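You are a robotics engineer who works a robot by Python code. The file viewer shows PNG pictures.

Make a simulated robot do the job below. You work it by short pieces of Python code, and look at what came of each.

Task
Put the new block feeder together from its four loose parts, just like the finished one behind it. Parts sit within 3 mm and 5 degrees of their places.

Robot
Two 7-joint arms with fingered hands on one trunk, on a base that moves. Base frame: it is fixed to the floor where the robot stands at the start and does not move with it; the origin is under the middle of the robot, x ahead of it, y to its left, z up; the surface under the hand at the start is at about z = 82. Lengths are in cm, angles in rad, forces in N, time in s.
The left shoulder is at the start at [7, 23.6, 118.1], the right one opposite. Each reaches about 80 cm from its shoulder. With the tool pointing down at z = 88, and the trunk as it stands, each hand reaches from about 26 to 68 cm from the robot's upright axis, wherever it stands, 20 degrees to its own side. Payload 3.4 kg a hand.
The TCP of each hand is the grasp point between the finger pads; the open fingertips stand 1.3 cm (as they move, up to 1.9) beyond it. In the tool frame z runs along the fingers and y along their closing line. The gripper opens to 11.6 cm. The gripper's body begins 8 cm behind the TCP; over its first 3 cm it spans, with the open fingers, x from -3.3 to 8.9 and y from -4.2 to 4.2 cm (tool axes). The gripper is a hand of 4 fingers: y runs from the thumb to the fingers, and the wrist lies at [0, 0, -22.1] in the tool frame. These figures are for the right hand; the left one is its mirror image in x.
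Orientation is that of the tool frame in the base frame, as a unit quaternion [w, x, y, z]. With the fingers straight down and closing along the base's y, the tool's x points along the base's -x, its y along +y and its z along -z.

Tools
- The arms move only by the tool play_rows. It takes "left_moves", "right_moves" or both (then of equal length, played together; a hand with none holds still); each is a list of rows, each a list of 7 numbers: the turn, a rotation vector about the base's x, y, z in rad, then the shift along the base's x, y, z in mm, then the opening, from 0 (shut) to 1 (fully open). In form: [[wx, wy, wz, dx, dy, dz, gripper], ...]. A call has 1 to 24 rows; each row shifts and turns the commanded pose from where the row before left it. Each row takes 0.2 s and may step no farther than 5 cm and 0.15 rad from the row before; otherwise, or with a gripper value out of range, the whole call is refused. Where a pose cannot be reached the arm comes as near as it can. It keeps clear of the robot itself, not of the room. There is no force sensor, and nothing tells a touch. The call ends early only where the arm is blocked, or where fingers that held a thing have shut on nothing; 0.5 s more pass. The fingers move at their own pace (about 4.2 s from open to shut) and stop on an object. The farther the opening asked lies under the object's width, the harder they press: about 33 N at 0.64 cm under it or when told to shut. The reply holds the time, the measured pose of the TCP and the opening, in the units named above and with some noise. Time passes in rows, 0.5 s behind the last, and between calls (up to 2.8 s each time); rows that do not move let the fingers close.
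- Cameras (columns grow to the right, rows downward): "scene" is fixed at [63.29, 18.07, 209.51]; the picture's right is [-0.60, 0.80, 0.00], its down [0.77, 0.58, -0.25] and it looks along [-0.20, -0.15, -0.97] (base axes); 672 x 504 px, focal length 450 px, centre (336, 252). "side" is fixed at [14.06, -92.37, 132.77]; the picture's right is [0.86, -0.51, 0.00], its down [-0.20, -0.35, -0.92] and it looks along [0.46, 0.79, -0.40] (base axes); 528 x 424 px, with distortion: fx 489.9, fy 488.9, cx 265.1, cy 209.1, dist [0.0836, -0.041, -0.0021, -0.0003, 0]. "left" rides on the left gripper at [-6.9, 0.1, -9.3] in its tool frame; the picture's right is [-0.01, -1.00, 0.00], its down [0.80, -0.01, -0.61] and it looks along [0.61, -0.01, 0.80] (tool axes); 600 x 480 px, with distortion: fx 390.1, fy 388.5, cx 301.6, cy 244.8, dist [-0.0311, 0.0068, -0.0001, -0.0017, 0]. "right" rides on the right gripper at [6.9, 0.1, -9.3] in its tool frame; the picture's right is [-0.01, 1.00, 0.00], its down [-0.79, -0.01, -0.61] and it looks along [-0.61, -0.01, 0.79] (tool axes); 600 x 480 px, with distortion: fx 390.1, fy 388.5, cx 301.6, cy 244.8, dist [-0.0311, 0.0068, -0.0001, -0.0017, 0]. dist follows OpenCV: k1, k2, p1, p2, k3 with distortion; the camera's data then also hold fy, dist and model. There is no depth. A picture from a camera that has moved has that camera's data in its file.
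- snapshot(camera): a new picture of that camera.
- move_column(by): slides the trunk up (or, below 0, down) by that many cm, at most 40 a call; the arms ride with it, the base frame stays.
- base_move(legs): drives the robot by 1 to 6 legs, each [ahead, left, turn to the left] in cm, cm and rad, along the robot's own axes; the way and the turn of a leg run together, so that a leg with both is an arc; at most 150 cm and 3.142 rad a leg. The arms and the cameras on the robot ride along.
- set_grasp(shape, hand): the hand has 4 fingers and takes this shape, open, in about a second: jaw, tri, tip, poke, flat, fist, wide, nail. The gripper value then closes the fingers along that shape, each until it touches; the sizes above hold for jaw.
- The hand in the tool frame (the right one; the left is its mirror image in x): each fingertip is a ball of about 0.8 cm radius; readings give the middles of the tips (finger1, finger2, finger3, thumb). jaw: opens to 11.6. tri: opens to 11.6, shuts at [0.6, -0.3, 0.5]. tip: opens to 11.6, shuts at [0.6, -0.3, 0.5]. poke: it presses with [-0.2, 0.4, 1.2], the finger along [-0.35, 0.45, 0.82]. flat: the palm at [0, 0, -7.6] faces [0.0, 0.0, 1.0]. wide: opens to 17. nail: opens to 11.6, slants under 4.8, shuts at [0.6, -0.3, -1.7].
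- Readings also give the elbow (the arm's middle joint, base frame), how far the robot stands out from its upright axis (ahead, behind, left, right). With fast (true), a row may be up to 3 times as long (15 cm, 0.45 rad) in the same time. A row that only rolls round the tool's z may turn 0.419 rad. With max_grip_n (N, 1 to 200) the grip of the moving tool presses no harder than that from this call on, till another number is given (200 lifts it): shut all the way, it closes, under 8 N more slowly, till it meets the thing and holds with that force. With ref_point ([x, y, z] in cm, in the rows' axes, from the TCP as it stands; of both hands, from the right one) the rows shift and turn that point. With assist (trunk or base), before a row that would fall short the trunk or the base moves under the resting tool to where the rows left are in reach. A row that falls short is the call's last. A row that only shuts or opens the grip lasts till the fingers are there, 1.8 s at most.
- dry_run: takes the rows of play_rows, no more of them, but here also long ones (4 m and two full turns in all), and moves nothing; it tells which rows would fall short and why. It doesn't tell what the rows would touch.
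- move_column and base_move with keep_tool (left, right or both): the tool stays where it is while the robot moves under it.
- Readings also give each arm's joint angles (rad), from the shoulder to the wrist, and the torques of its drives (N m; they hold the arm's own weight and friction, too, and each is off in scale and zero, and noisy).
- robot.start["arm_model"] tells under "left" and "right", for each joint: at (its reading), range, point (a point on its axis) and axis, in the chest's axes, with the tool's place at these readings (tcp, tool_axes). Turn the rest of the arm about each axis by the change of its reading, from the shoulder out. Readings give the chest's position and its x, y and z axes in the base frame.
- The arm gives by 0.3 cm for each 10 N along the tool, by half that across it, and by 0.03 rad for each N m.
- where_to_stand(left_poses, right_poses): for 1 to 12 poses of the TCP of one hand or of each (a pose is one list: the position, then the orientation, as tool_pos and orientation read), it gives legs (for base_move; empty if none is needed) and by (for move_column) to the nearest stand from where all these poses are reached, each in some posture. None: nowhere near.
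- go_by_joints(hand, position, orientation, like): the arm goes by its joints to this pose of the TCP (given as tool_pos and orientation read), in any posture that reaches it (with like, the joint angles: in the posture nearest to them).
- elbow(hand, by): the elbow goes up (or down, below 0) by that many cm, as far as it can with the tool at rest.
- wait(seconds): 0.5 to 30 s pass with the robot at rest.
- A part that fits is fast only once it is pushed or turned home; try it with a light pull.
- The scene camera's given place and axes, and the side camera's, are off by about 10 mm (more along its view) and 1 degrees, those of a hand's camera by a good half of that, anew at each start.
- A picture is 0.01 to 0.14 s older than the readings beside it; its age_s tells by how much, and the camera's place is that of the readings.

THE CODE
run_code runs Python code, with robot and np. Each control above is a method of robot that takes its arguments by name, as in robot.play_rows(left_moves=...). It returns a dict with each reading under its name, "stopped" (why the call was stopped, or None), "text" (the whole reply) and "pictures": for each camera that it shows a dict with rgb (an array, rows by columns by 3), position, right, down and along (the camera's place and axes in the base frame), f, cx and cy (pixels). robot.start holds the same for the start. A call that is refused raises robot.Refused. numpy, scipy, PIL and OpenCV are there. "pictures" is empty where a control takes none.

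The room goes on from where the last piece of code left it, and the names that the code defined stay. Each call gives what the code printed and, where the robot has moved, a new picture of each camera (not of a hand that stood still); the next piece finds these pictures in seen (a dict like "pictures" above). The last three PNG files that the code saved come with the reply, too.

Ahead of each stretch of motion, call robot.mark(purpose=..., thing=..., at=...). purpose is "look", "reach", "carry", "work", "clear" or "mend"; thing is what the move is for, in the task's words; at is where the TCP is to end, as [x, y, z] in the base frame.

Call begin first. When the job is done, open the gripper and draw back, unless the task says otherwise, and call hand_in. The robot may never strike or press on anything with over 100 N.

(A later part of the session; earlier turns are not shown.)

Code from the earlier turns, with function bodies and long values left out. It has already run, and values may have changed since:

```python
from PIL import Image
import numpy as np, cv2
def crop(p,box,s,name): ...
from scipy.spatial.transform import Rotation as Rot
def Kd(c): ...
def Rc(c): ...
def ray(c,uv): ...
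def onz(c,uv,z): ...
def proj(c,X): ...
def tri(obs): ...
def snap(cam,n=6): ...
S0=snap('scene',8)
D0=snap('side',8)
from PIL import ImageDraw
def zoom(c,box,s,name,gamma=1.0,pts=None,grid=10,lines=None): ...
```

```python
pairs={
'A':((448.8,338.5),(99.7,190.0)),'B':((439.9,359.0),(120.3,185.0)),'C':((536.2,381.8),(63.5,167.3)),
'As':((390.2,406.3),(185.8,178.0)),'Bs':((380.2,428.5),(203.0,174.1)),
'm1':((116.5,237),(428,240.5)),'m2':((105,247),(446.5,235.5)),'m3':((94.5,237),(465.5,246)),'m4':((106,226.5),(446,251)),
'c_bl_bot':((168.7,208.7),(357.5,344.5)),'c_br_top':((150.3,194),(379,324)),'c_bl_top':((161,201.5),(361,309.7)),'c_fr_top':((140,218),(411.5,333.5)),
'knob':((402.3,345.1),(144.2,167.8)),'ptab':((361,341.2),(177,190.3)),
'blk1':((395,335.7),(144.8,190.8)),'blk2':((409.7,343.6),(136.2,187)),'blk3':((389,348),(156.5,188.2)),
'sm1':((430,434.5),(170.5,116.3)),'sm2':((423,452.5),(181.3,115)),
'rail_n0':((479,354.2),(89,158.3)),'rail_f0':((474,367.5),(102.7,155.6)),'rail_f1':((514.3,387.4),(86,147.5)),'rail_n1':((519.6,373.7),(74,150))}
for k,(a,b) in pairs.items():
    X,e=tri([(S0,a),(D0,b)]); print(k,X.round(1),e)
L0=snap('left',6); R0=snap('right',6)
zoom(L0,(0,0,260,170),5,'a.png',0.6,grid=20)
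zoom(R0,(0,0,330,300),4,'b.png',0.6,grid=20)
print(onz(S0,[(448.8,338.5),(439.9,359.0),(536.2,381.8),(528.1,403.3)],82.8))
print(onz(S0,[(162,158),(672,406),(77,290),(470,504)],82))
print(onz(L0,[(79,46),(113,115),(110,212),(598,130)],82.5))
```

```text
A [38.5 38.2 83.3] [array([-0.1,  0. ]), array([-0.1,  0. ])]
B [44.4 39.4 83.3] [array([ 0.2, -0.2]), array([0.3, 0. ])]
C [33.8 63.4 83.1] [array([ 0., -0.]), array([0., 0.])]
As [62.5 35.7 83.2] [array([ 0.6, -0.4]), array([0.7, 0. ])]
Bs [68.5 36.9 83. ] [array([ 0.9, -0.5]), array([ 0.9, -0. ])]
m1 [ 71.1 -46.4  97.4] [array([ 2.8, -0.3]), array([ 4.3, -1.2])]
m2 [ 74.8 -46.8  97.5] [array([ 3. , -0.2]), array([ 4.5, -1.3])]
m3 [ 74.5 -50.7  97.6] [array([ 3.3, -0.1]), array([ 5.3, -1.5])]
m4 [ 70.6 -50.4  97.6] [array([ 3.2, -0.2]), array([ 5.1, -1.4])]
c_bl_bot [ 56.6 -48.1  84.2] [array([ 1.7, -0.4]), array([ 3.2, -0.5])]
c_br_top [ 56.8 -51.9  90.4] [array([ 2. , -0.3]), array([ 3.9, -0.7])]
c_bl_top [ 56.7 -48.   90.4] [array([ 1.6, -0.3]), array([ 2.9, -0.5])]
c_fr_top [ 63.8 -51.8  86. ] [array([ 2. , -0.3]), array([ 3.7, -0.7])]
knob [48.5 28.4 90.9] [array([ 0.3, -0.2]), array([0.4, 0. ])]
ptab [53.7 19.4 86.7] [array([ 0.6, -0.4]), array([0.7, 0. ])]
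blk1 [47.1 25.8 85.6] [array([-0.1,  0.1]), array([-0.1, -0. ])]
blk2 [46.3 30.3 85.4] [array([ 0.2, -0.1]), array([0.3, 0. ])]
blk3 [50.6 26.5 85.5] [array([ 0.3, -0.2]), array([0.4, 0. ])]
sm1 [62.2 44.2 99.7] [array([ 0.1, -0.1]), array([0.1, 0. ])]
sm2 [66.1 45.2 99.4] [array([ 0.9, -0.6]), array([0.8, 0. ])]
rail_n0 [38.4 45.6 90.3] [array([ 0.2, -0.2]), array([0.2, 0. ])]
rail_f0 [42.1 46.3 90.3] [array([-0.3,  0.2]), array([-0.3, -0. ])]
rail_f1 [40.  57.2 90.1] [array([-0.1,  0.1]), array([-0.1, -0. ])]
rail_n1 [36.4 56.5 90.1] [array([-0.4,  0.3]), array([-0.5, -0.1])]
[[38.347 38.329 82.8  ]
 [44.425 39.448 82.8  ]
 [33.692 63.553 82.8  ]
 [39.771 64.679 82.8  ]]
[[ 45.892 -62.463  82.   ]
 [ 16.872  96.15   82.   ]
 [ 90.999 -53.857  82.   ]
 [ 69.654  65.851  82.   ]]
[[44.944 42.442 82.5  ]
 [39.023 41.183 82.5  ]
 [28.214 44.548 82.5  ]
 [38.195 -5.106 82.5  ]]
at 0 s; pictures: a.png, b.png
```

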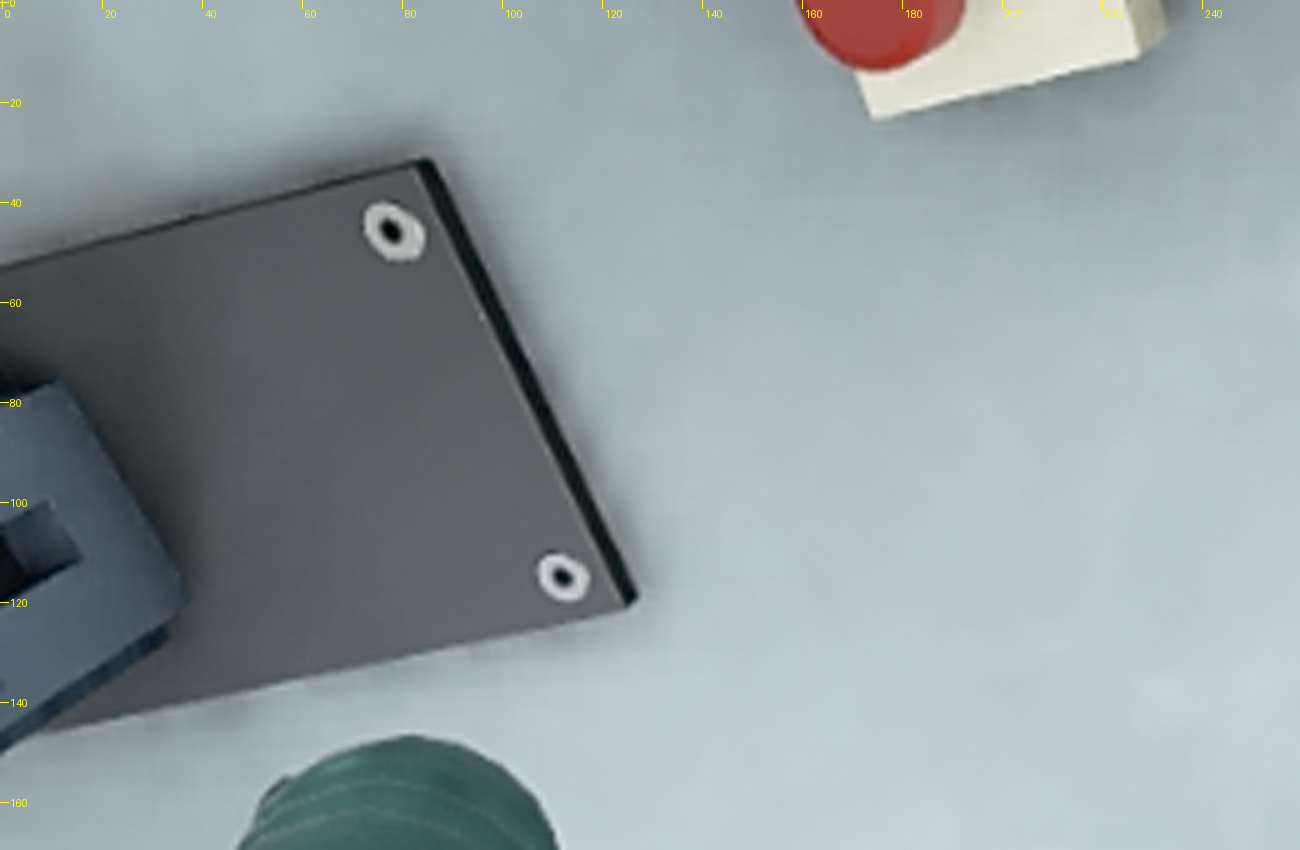

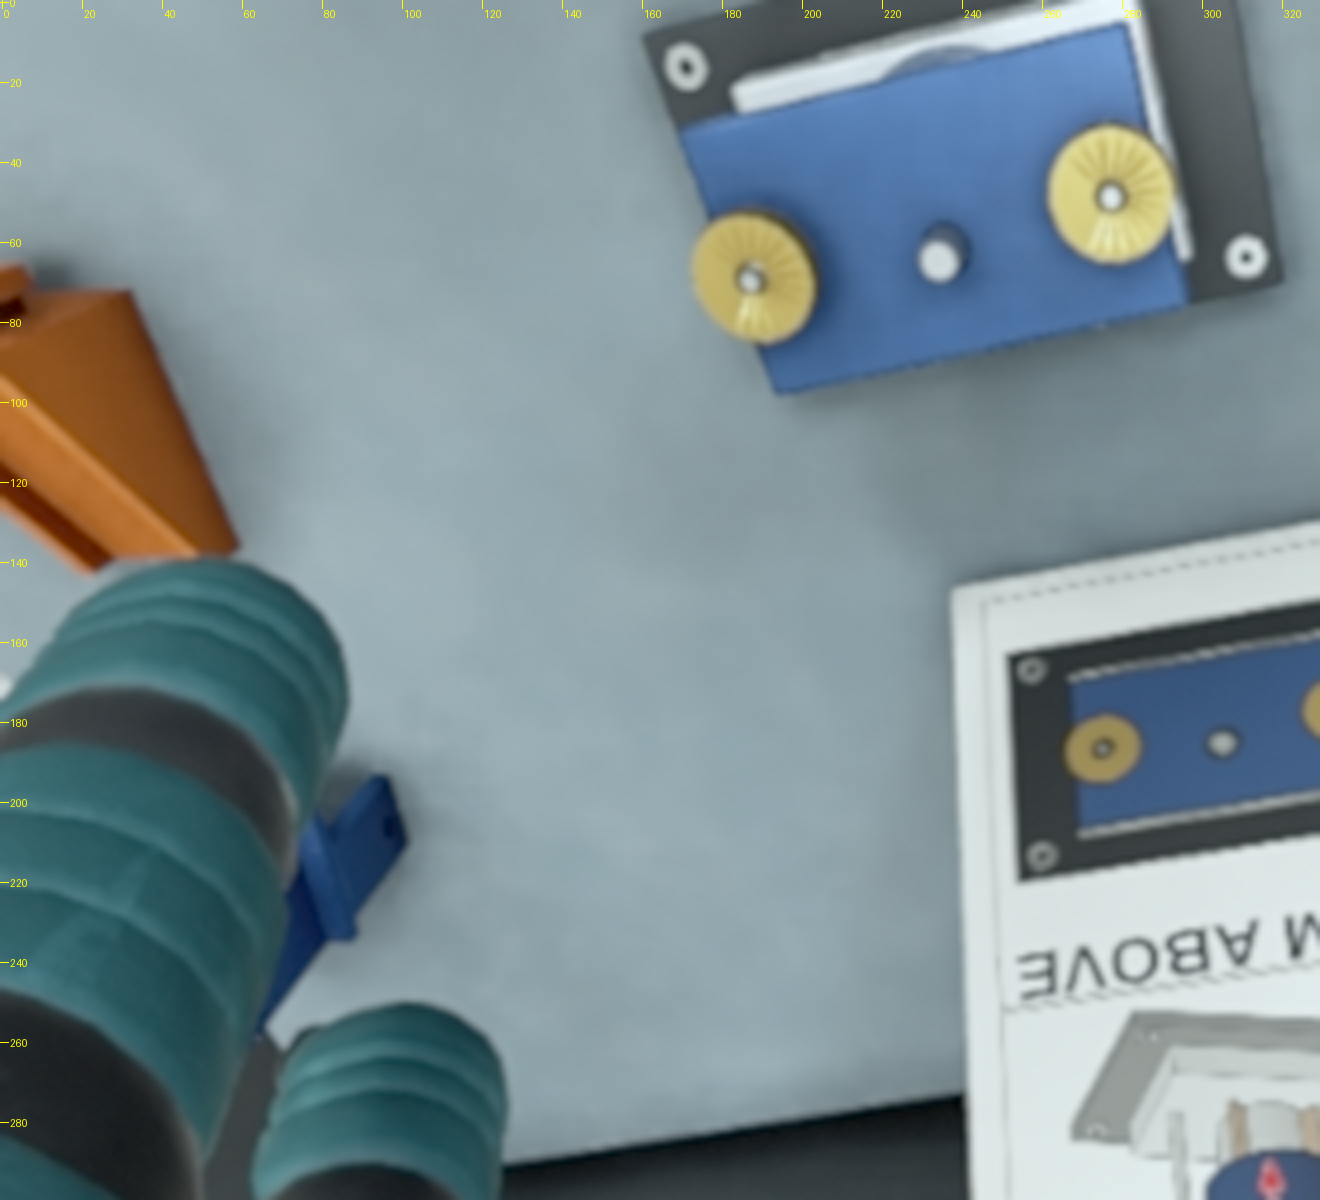

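```python
import time
t=time.time()
for i in range(5):
    r=robot.snapshot(camera='left'); p=r['pictures']['left']; print(p['position'],p['right'],p['along'],p['age_s'])
print(time.time()-t)
print([m for m in dir(robot) if not m.startswith('_')])
print(robot.start['text'])
print(onz(S0,[(328,225),(390,262),(420,255),(445,215),(345,245)],25))
print(onz(D0,[(117,418),(22,297),(203,372)],0))
zoom(L0,(0,120,300,480),3,'a.png',0.6,grid=20)
zoom(L0,(300,120,600,480),3,'b.png',0.6,grid=20)
zoom(S0,(0,0,672,504),2,'c.png',0.8,grid=50)
```

```text
[ 51.51  23.68 118.58] [ 0.01  -1.    -0.001] [-0.608 -0.005 -0.794] 0.047
[ 51.51  23.68 118.58] [ 0.01  -1.    -0.001] [-0.608 -0.005 -0.794] 0.047
[ 51.51  23.68 118.58] [ 0.01  -1.    -0.001] [-0.608 -0.005 -0.794] 0.047
[ 51.51  23.68 118.58] [ 0.01  -1.    -0.001] [-0.608 -0.005 -0.794] 0.047
[ 51.51  23.68 118.58] [ 0.01  -1.    -0.001] [-0.608 -0.005 -0.794] 0.047
2.1572840213775635
['Refused', 'start']
time_s: 0.0
left_tool_pos: [44.57, 23.36, 109.42]
left_orientation: [-0.001, 0.0, 1.0, 0.0]
left_grip_width: 11.56
left_shape: jaw
left_fingertips: [[-1.87, 6.67, 0.42], [1.89, 6.58, 0.5], [1.88, -6.59, 0.48], [-1.88, -6.58, 0.55]]
left_joint angles: [1.515, 0.911, -1.079, 1.84, -1.48, 2.011, -0.63]
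left_joint torques: [10.3, -0.17, 5.63, -0.09, -0.1, -0.05, 0.01]
left_elbow: [25.63, 43.86, 118.35]
right_tool_pos: [54.58, -15.79, 117.86]
right_orientation: [-0.001, 0.0, 1.0, 0.0]
right_grip_width: 11.6
right_shape: jaw
right_fingertips: [[1.87, 6.56, 0.52], [-1.93, 6.59, 0.44], [-1.92, -6.59, 0.53], [1.95, -6.64, 0.53]]
right_joint angles: [1.887, 0.401, -1.344, 1.061, -1.477, 2.012, 2.286]
right_joint torques: [15.92, -0.94, 4.32, 1.63, -0.07, 0.2, -0.05]
right_elbow: [31.91, -32.25, 126.94]
trunk travel left (down, up): [-68.8, 25.2]
robot x, y, heading: [-0.3, -0.01, -0.004]
stands out: [59.7, 26.3, 51.2, 38.9]
chest position: [0.36, -0.03, 118.18]
chest axes: [[1.0, 0.0, -0.0032], [0.0, 1.0, -0.0005], [0.0032, 0.0005, 1.0]]
[[ 18.274 -20.341  25.   ]
 [ 15.49   10.331  25.   ]
 [  5.375  18.664  25.   ]
 [-15.824  17.178  25.   ]
 [ 20.986  -9.187  25.   ]]
[[ 34.375  41.33    0.   ]
 [ 15.541 136.469   0.   ]
 [ 67.991  46.476   0.   ]]
at 0 s; pictures: a.png, b.png, c.png
```

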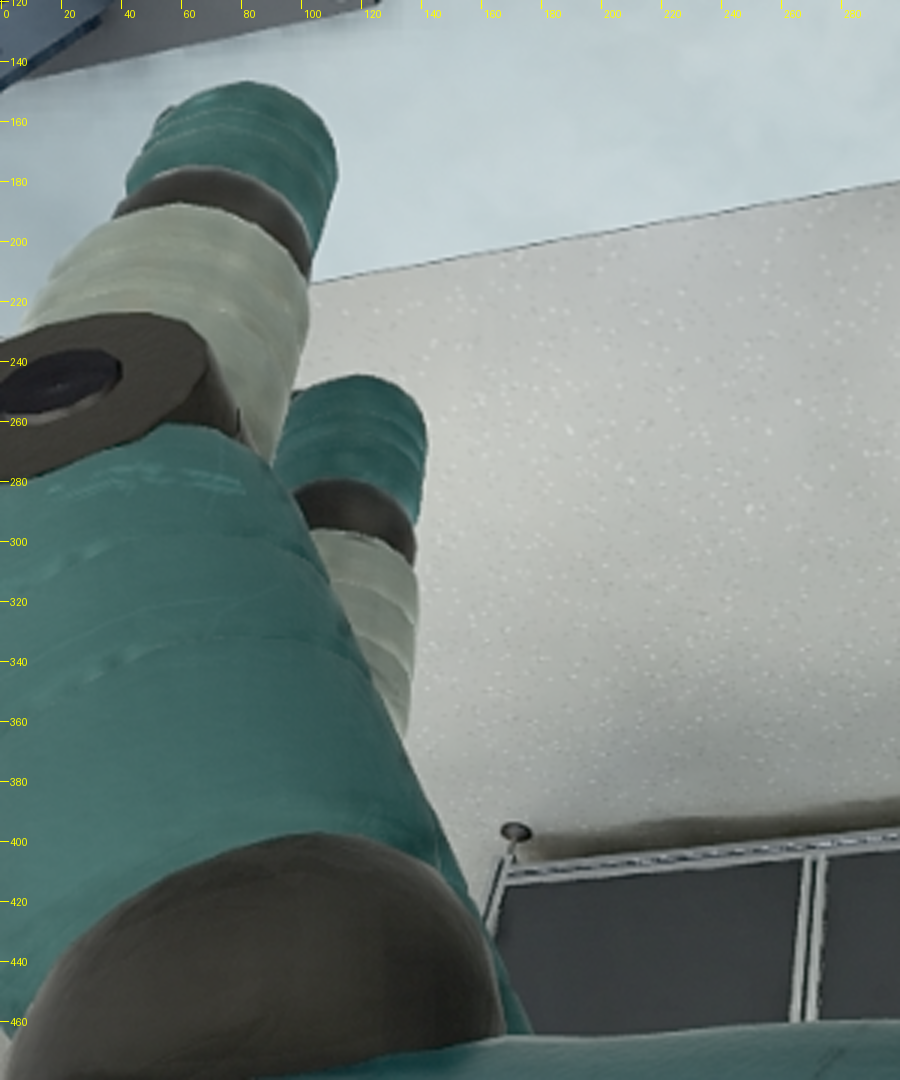

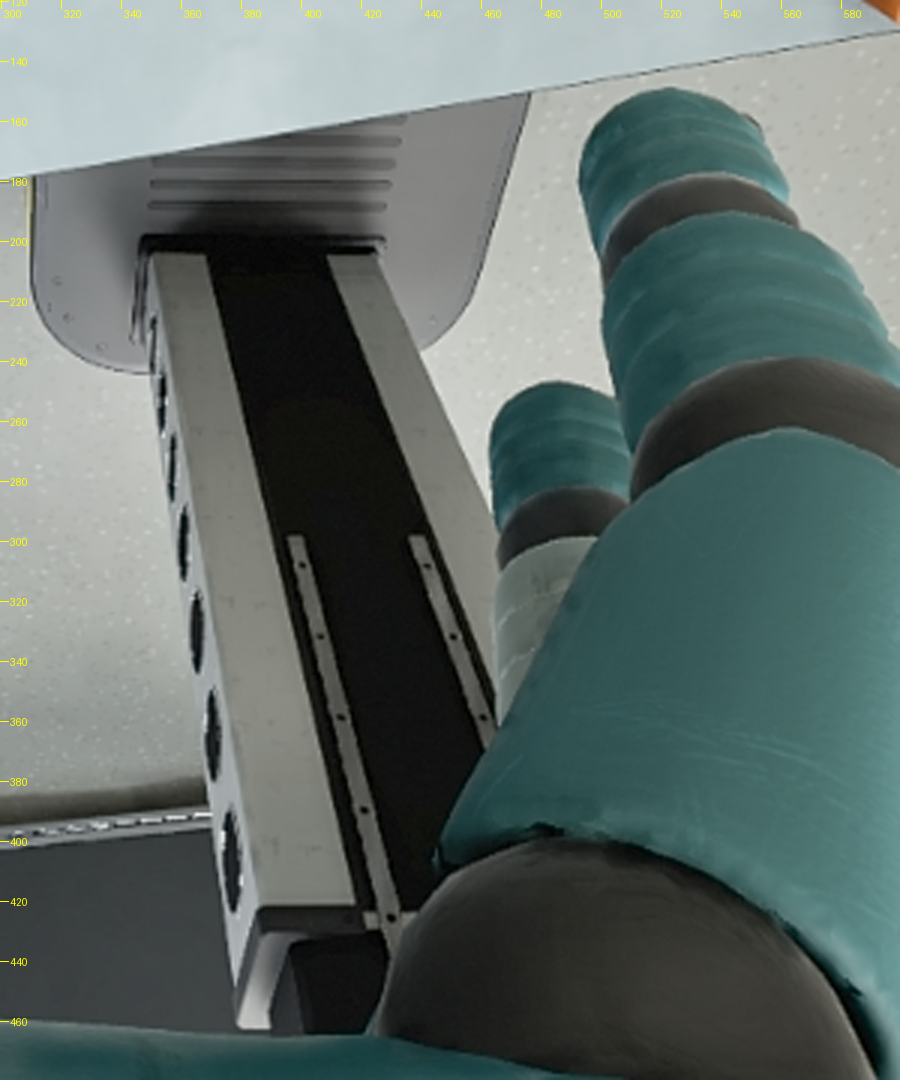

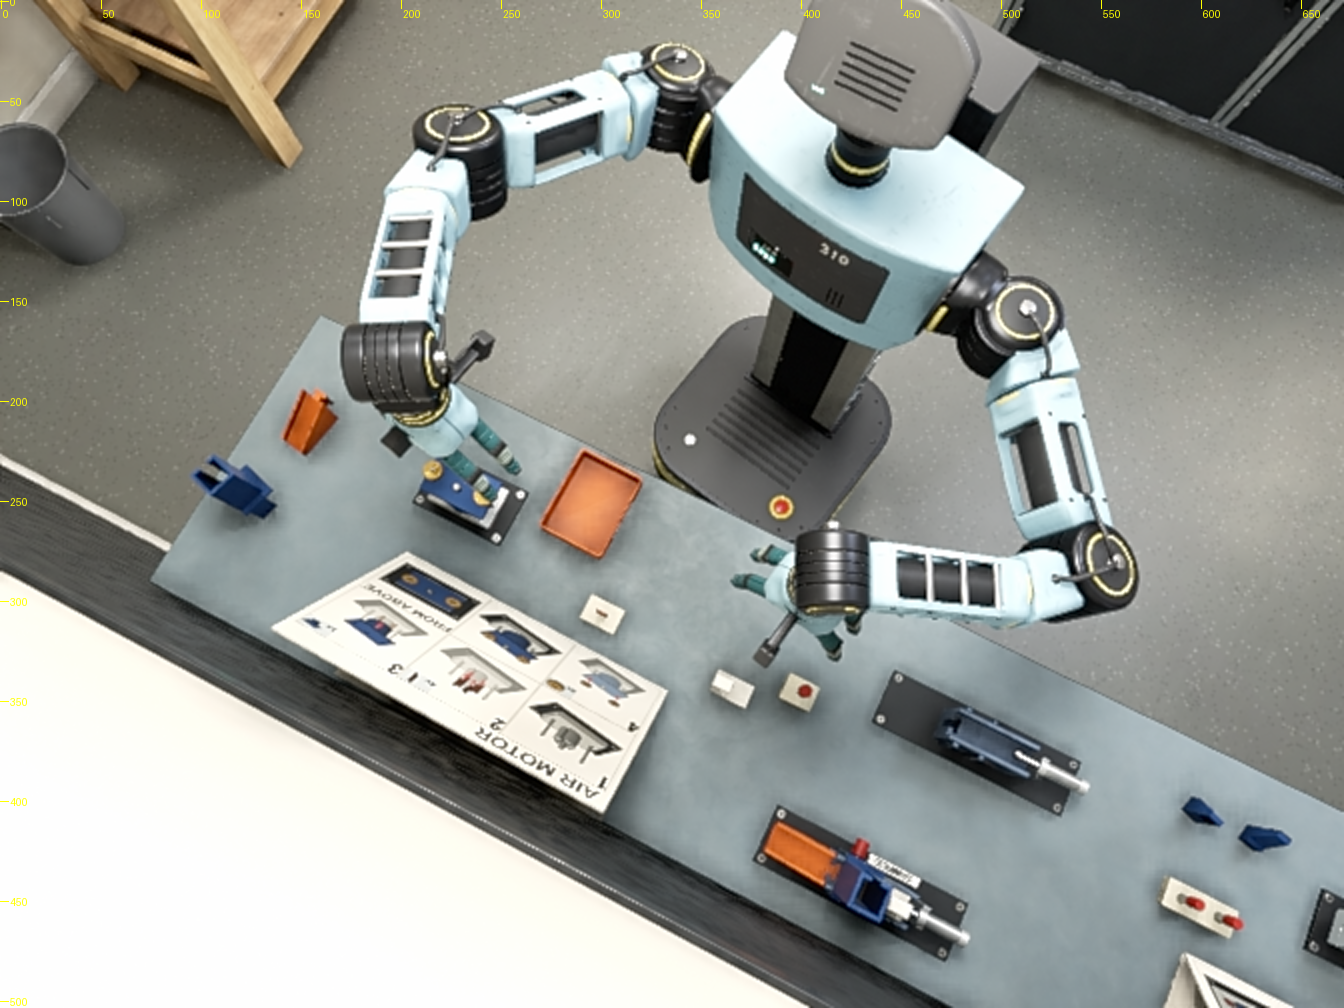

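```python
from scipy.optimize import least_squares
from scipy.spatial.transform import Slerp
AM=robot.start['arm_model']
def q2R(q): return Rot.from_quat([q[1],q[2],q[3],q[0]]).as_matrix()
def R2q(R):
    q=Rot.from_matrix(R).as_quat(); return [float(q[3]),float(q[0]),float(q[1]),float(q[2])]
def rv(v): return Rot.from_rotvec(v).as_matrix()
def Rz(d): return rv([0,0,np.radians(d)])
def Ry(d): return rv([0,np.radians(d),0])
def Rx(d): return rv([np.radians(d),0,0])
def logR(R): return Rot.from_matrix(R).as_rotvec()
RD=np.diag([-1.,1,-1])
def fk(h,q):
    m=AM[h];R=np.eye(3);t=np.zeros(3);pts=[];axs=[]
    for i in range(7):
        a=np.array(m['axis'][i]);a=a/np.linalg.norm(a);p=np.array(m['point'][i])
        pts.append(R@p+t);axs.append(R@a)
        Ri=rv(a*(q[i]-m['at'][i]));t=t+R@(p-Ri@p);R=R@Ri
    return R@np.array(m['tcp'])+t,R@np.array(m['tool_axes']).T,np.array(pts),np.array(axs)
def ik(h,p,R,q0,chest,head=0):
    C=Rz(head);pl=C.T@(np.array(p)-chest);Rl=C.T@R
    rg=np.array(AM[h]['range'])
    def f(q):
        a,b,pts,_=fk(h,q);return np.r_[a-pl,30*logR(b@Rl.T),0.05*(q-q0)]
    s=least_squares(f,np.clip(q0,rg[:,0]+1e-3,rg[:,1]-1e-3),bounds=(rg[:,0],rg[:,1]))
    return s.x,np.linalg.norm(s.fun[:6]),C@fk(h,s.x)[2][3]+chest
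ST={k:v for k,v in robot.start.items() if k not in('pictures','arm_model')}
LOG=[dict(ST)]
def upd(r):
    ST.update({k:v for k,v in r.items() if k!='pictures'});LOG.append(dict(ST))
    if r.get('stopped'): print('STOPPED',r['stopped'])
    return r
def pose(h): return np.array(ST[h+'_tool_pos'],float),q2R(ST[h+'_orientation'])
def show(h):
    print('t',ST['time_s'],h,ST[h+'_tool_pos'],ST[h+'_orientation'],'grip',ST[h+'_grip_width'],'\n tips',ST[h+'_fingertips'],'\n q',ST[h+'_joint angles'],'\n tau',ST[h+'_joint torques'],'elbow',ST[h+'_elbow'],'chest',ST['chest position'],'base',ST['robot x, y, heading'])
L0['st']=dict(ST);R0['st']=dict(ST)
for dz in (0,8):
  ch=np.array([0.36,0,118.2+dz]); q=np.array(ST['left_joint angles'])
  for p,a in [((52,20,105),-79.5),((54.2,22.4,86),-79.5),((54.2,22.4,98),-79.5),((48,40,100),10),((39,57,100),100.5),((39,57,92),100.5)]:
    q,e,el=ik('left',p,Rz(a)@RD,q,ch);print(dz,p,a,q.round(2),round(e,2),el.round(0))
r=robot.dry_run(left_moves=[[0,0,-1.39,74,-30,-44,1],[0,0,0,22,24,-190,1],[0,0,0,0,0,120,1],[0,0,1.57,-62,176,20,1],[0,0,1.57,-90,170,0,1],[0,0,0,0,0,-80,1]])
print(r['text'])
```

```text
0 (52, 20, 105) -79.5 [ 1.51  0.69 -1.22  1.51 -1.64  1.89 -2.15] 0.0 [ 30.  39. 118.]
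0 (54.2, 22.4, 86) -79.5 [ 1.22  0.69 -1.36  1.37 -1.83  1.5  -2.29] 0.0 [ 29.  39. 111.]
0 (54.2, 22.4, 98) -79.5 [ 1.41  0.71 -1.28  1.44 -1.72  1.74 -2.27] 0.0 [ 29.  39. 115.]
0 (48, 40, 100) 10 [ 1.37  1.21 -1.21  1.6  -1.63  1.75 -1.02] 0.0 [ 19.  48. 117.]
0 (39, 57, 100) 100.5 [ 1.35  1.59 -1.24  1.48 -1.58  1.69  0.08] 0.0 [  9.  51. 119.]
0 (39, 57, 92) 100.5 [ 1.23  1.59 -1.37  1.48 -1.55  1.44  0.08] 0.0 [  9.  51. 118.]
8 (52, 20, 105) -79.5 [ 1.39  0.73 -1.3   1.56 -1.71  1.72 -2.16] 0.0 [ 29.  40. 123.]
8 (54.2, 22.4, 86) -79.5 [ 1.12  0.62 -1.43  1.22 -1.87  1.33 -2.34] 0.0 [ 29.  37. 116.]
8 (54.2, 22.4, 98) -79.5 [ 1.29  0.71 -1.35  1.42 -1.78  1.57 -2.28] 0.0 [ 29.  39. 121.]
8 (48, 40, 100) 10 [ 1.24  1.22 -1.28  1.6  -1.68  1.55 -1.03] 0.0 [ 19.  48. 123.]
8 (39, 57, 100) 100.5 [ 1.2   1.59 -1.33  1.48 -1.55  1.44  0.08] 0.0 [  9.  51. 126.]
8 (39, 57, 92) 100.5 [ 1.08  1.51 -1.43  1.4  -1.54  1.22  0.06] 0.0 [ 11.  51. 125.]
every row is in reach
left fingertips at the last pose, as now bent (base frame): [[32.0, 58.0, 91.5], [32.7, 54.2, 91.5], [45.7, 56.6, 91.5], [45.0, 60.3, 91.5]]
at 0 s; pictures: scene, side
```

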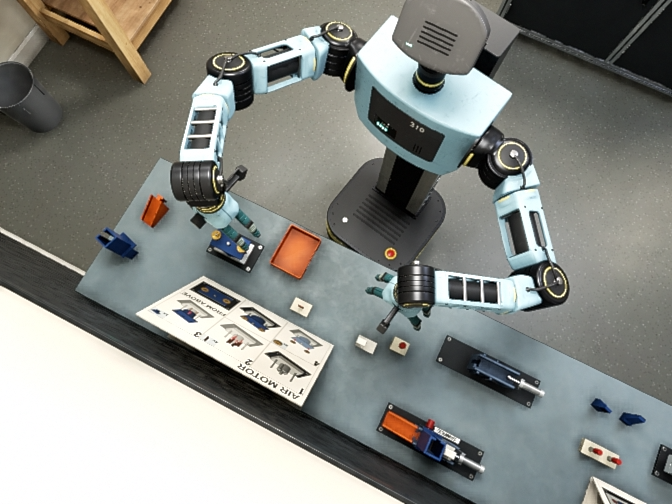

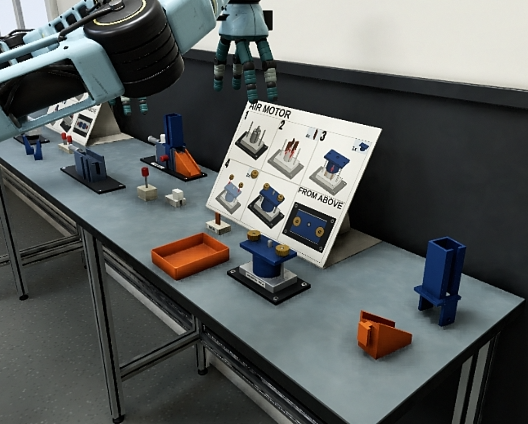

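```python
robot.mark(purpose='reach',thing='white pusher of the block feeder',at=[53.7,22.3,86.2])
r=upd(robot.set_grasp(shape='tip',hand='left'));show('left');print(r['text'])
```

```text
t 0.9 left [44.53, 23.36, 109.41] [-0.001, 0.0, 1.0, -0.001] grip 11.56 
 tips [[-1.87, 6.67, 0.42], [1.89, 6.58, 0.5], [1.88, -6.59, 0.48], [-1.88, -6.58, 0.55]] 
 q [1.515, 0.911, -1.079, 1.841, -1.48, 2.011, -0.63] 
 tau [9.84, 0.23, 5.74, 0.09, -0.05, -0.06, 0.02] elbow [25.63, 43.86, 118.35] chest [0.36, -0.02, 118.18] base [-0.3, -0.01, -0.004]
time_s: 0.9
left_tool_pos: [44.53, 23.36, 109.41]
left_orientation: [-0.001, 0.0, 1.0, -0.001]
left_grip_width: 11.56
left_shape: tip
left_fingertips: [[-1.87, 6.67, 0.42], [1.89, 6.58, 0.5], [1.88, -6.59, 0.48], [-1.88, -6.58, 0.55]]
left_joint angles: [1.515, 0.911, -1.079, 1.841, -1.48, 2.011, -0.63]
left_joint torques: [9.84, 0.23, 5.74, 0.09, -0.05, -0.06, 0.02]
left_elbow: [25.63, 43.86, 118.35]
right_tool_pos: [54.59, -15.76, 117.9]
right_orientation: [-0.001, 0.0, 1.0, -0.001]
right_grip_width: 11.6
right_shape: jaw
right_fingertips: [[1.87, 6.56, 0.52], [-1.93, 6.59, 0.44], [-1.92, -6.59, 0.53], [1.95, -6.64, 0.53]]
right_joint angles: [1.888, 0.4, -1.344, 1.058, -1.477, 2.014, 2.285]
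right_joint torques: [16.3, -1.33, 3.85, 1.8, -0.08, 0.17, -0.15]
right_elbow: [31.91, -32.25, 126.94]
trunk travel left (down, up): [-68.8, 25.2]
robot x, y, heading: [-0.3, -0.01, -0.004]
stands out: [59.7, 26.3, 51.2, 38.8]
chest position: [0.36, -0.02, 118.18]
chest axes: [[1.0, 0.0, -0.0031], [0.0, 1.0, -0.0005], [0.0031, 0.0005, 1.0]]
at 1 s; pictures: scene, side
```

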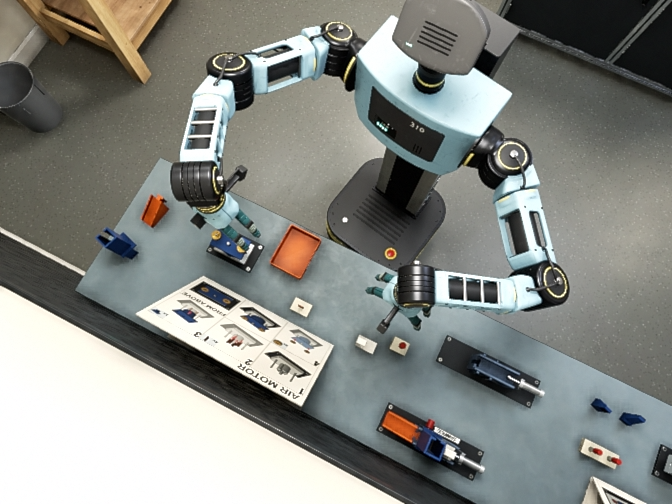

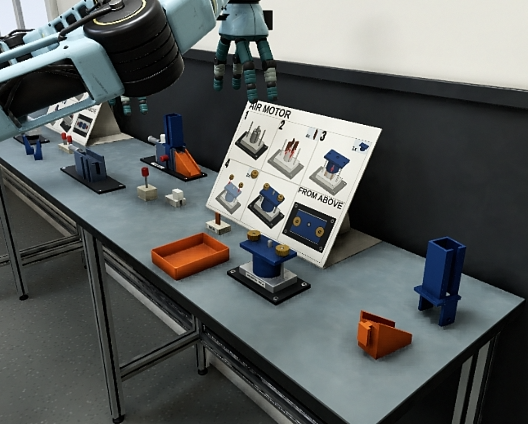

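```python
from scipy.interpolate import CubicSpline, PchipInterpolator
CMD={h:[pose(h)[0],RD.copy(),1.0] for h in('left','right')}
def path(h,wps,n=None,step=3.5,astep=0.125,ease=True):
    """wps: list of (pos,R,grip); smooth path from the commanded pose; returns sampled poses"""
    W=[tuple(CMD[h])]
    for p,R,g in wps:
        W.append((W[-1][0] if p is None else np.array(p,float),W[-1][1] if R is None else R,W[-1][2] if g is None else g))
    d=[max(np.linalg.norm(b[0]-a[0])/step,np.linalg.norm(logR(b[1]@a[1].T))/astep,1e-3) for a,b in zip(W,W[1:])]
    s=np.r_[0,np.cumsum(d)]
    if n is None: n=int(np.ceil(s[-1]))+(2 if ease else 0)
    w=np.ones(n)
    if ease and n>=4: w[0]=w[-1]=.35; w[1]=w[-2]=.75
    t=np.cumsum(w)/w.sum()*s[-1]; t[-1]=s[-1]; t=np.minimum(t,s[-1])
    Pp=PchipInterpolator(s,np.array([x[0] for x in W]))(t)
    Rr=Slerp(s,Rot.from_matrix([x[1] for x in W]))(t).as_matrix()
    G=np.interp(t,s,[x[2] for x in W])
    return list(zip(Pp,Rr,G))
def rows_of(h,ps):
    p0,R0_,_=CMD[h];rows=[]
    for p,R,g in ps:
        rows.append([float(x) for x in [*logR(R@R0_.T),*((p-p0)*10),np.clip(g,0,1)]]);p0,R0_=p,R
    return rows
def play(**kw):
    ps={h:kw.pop(h) for h in('left','right') if h in kw}
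    n=len(next(iter(ps.values())))
    for i in range(0,n,24):
        a={h+'_moves':rows_of(h,ps[h][i:i+24]) for h in ps}
        r=upd(robot.play_rows(**a,**kw))
        for h in ps: CMD[h]=list(ps[h][i:i+24][-1])
        if r['stopped']: break
    for h in ps:
        p,R=pose(h);show(h);print(' err pos',(p-CMD[h][0]).round(2),'rot deg',np.degrees(logR(R@CMD[h][1].T)).round(2))
    known=('time_s','left_','right_','trunk travel','robot x','stands out','chest ')
    for l in r['text'].split('\n'):
        if not l.startswith(known): print('>>',l)
    return r
def hs(h,n=6):
    c=snap(h,n);c['st']=dict(ST);c['hand']=h;return c
L0['hand']='left';R0['hand']='right'
r=play(left=path('left',[((53.6,22.3,100),Rz(10.5)@RD,0.42)],n=10))
L1=hs('left');zoom(L1,(0,0,600,480),2,'a.png',0.8,grid=50)
```

```text
t 4.3 left [53.54, 22.08, 99.93] [-0.003, -0.091, 0.996, 0.0] grip 4.82 
 tips [[-1.91, 3.2, 0.37], [1.88, 3.21, 0.32], [1.89, -3.2, 0.44], [-1.92, -3.18, 0.56]] 
 q [1.539, 0.747, -1.401, 1.487, -1.607, 1.717, -0.654] 
 tau [12.92, -0.66, 6.2, 0.37, -0.05, 0.02, 0.05] elbow [28.78, 40.05, 117.93] chest [0.39, -0.03, 118.22] base [-0.3, -0.01, -0.004]
 err pos [-0.06 -0.22 -0.07] rot deg [-0.03  0.34 -0.06]
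>> left joints allow a turn about the tool's z of: [2.269, -3.665]
at 4 s; pictures: scene, left, side, a.png
```

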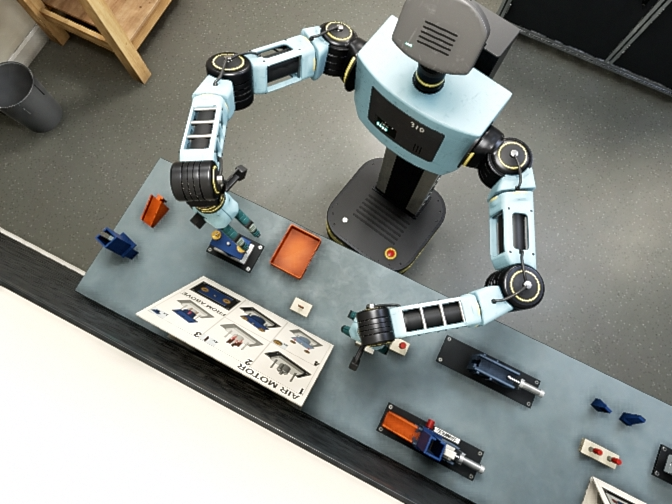

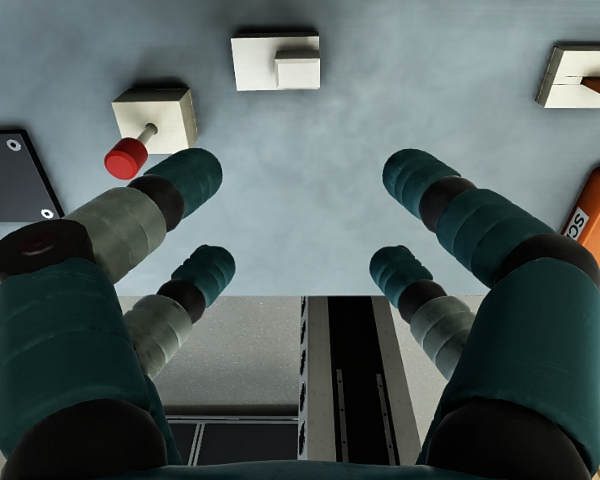

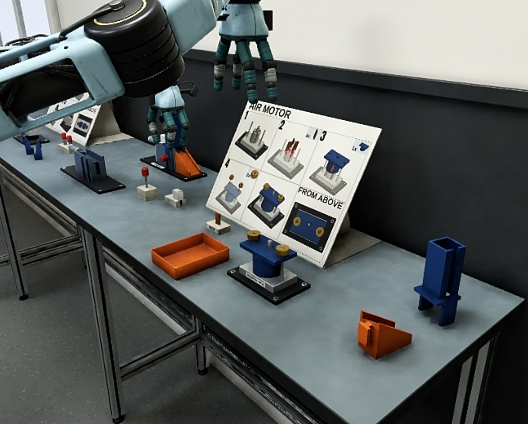

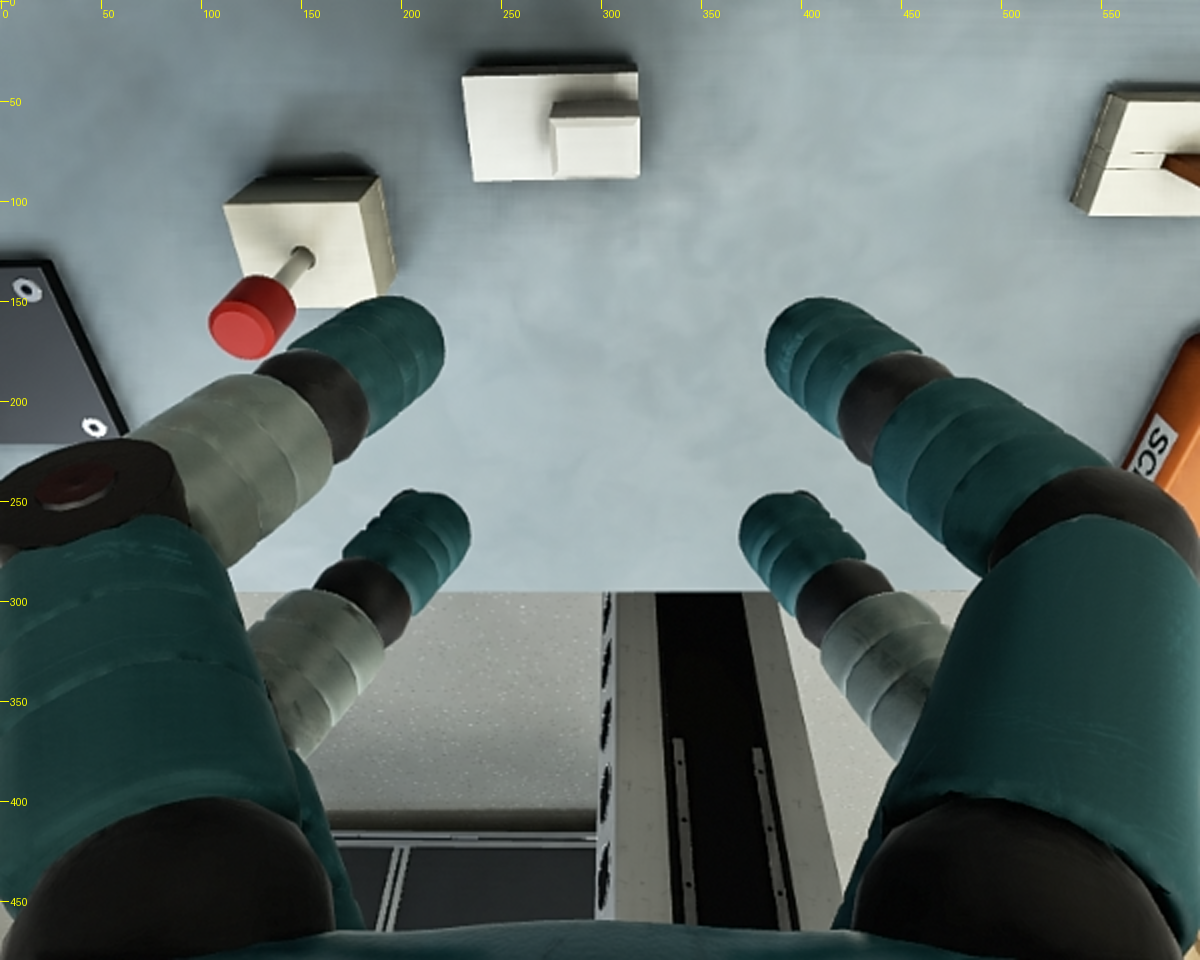

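```python
def tp(c):
    h=c['hand'];return np.array(c['st'][h+'_tool_pos'],float),q2R(c['st'][h+'_orientation'])
for c in (L0,L1,R0):
    p,R=tp(c);print((R.T@(c['position']-p)).round(3));print((R.T@Rc(c).T).T.round(4))
def circ(c,X,r,n=40):
    d=X-c['position'];D=np.linalg.norm(d);d/=D;a=np.cross(d,[.3,.5,.8]);a/=np.linalg.norm(a);b=np.cross(d,a)
    t=np.linspace(0,2*np.pi,n);rr=r*D/np.sqrt(D*D-r*r)
    uv=proj(c,X+rr*(np.outer(np.cos(t),a)+np.outer(np.sin(t),b)));return list(zip(uv[:-1],uv[1:]))
p,R=tp(L1);ls=[]
for t in L1['st']['left_fingertips']: ls+=circ(L1,p+R@np.array(t),0.8)
zoom(L1,(140,130,470,320),4,'a.png',0.6,grid=20,lines=ls)
zoom(L1,(215,15,335,105),11,'b.png',1.0)
zoom(L1,(0,70,210,230),6,'c.png',0.8)
```

```text
[-6.922  0.32  -9.174]
[[-0.01  -1.     0.001]
 [ 0.795 -0.008 -0.607]
 [ 0.607 -0.005  0.795]]
[-6.889  0.22  -9.221]
[[-0.008 -1.     0.001]
 [ 0.796 -0.007 -0.606]
 [ 0.606 -0.005  0.795]]
[ 6.759 -0.15  -9.307]
[[-0.01   1.     0.001]
 [-0.793 -0.007 -0.609]
 [-0.609 -0.007  0.793]]
at 4 s; pictures: a.png, b.png, c.png
```

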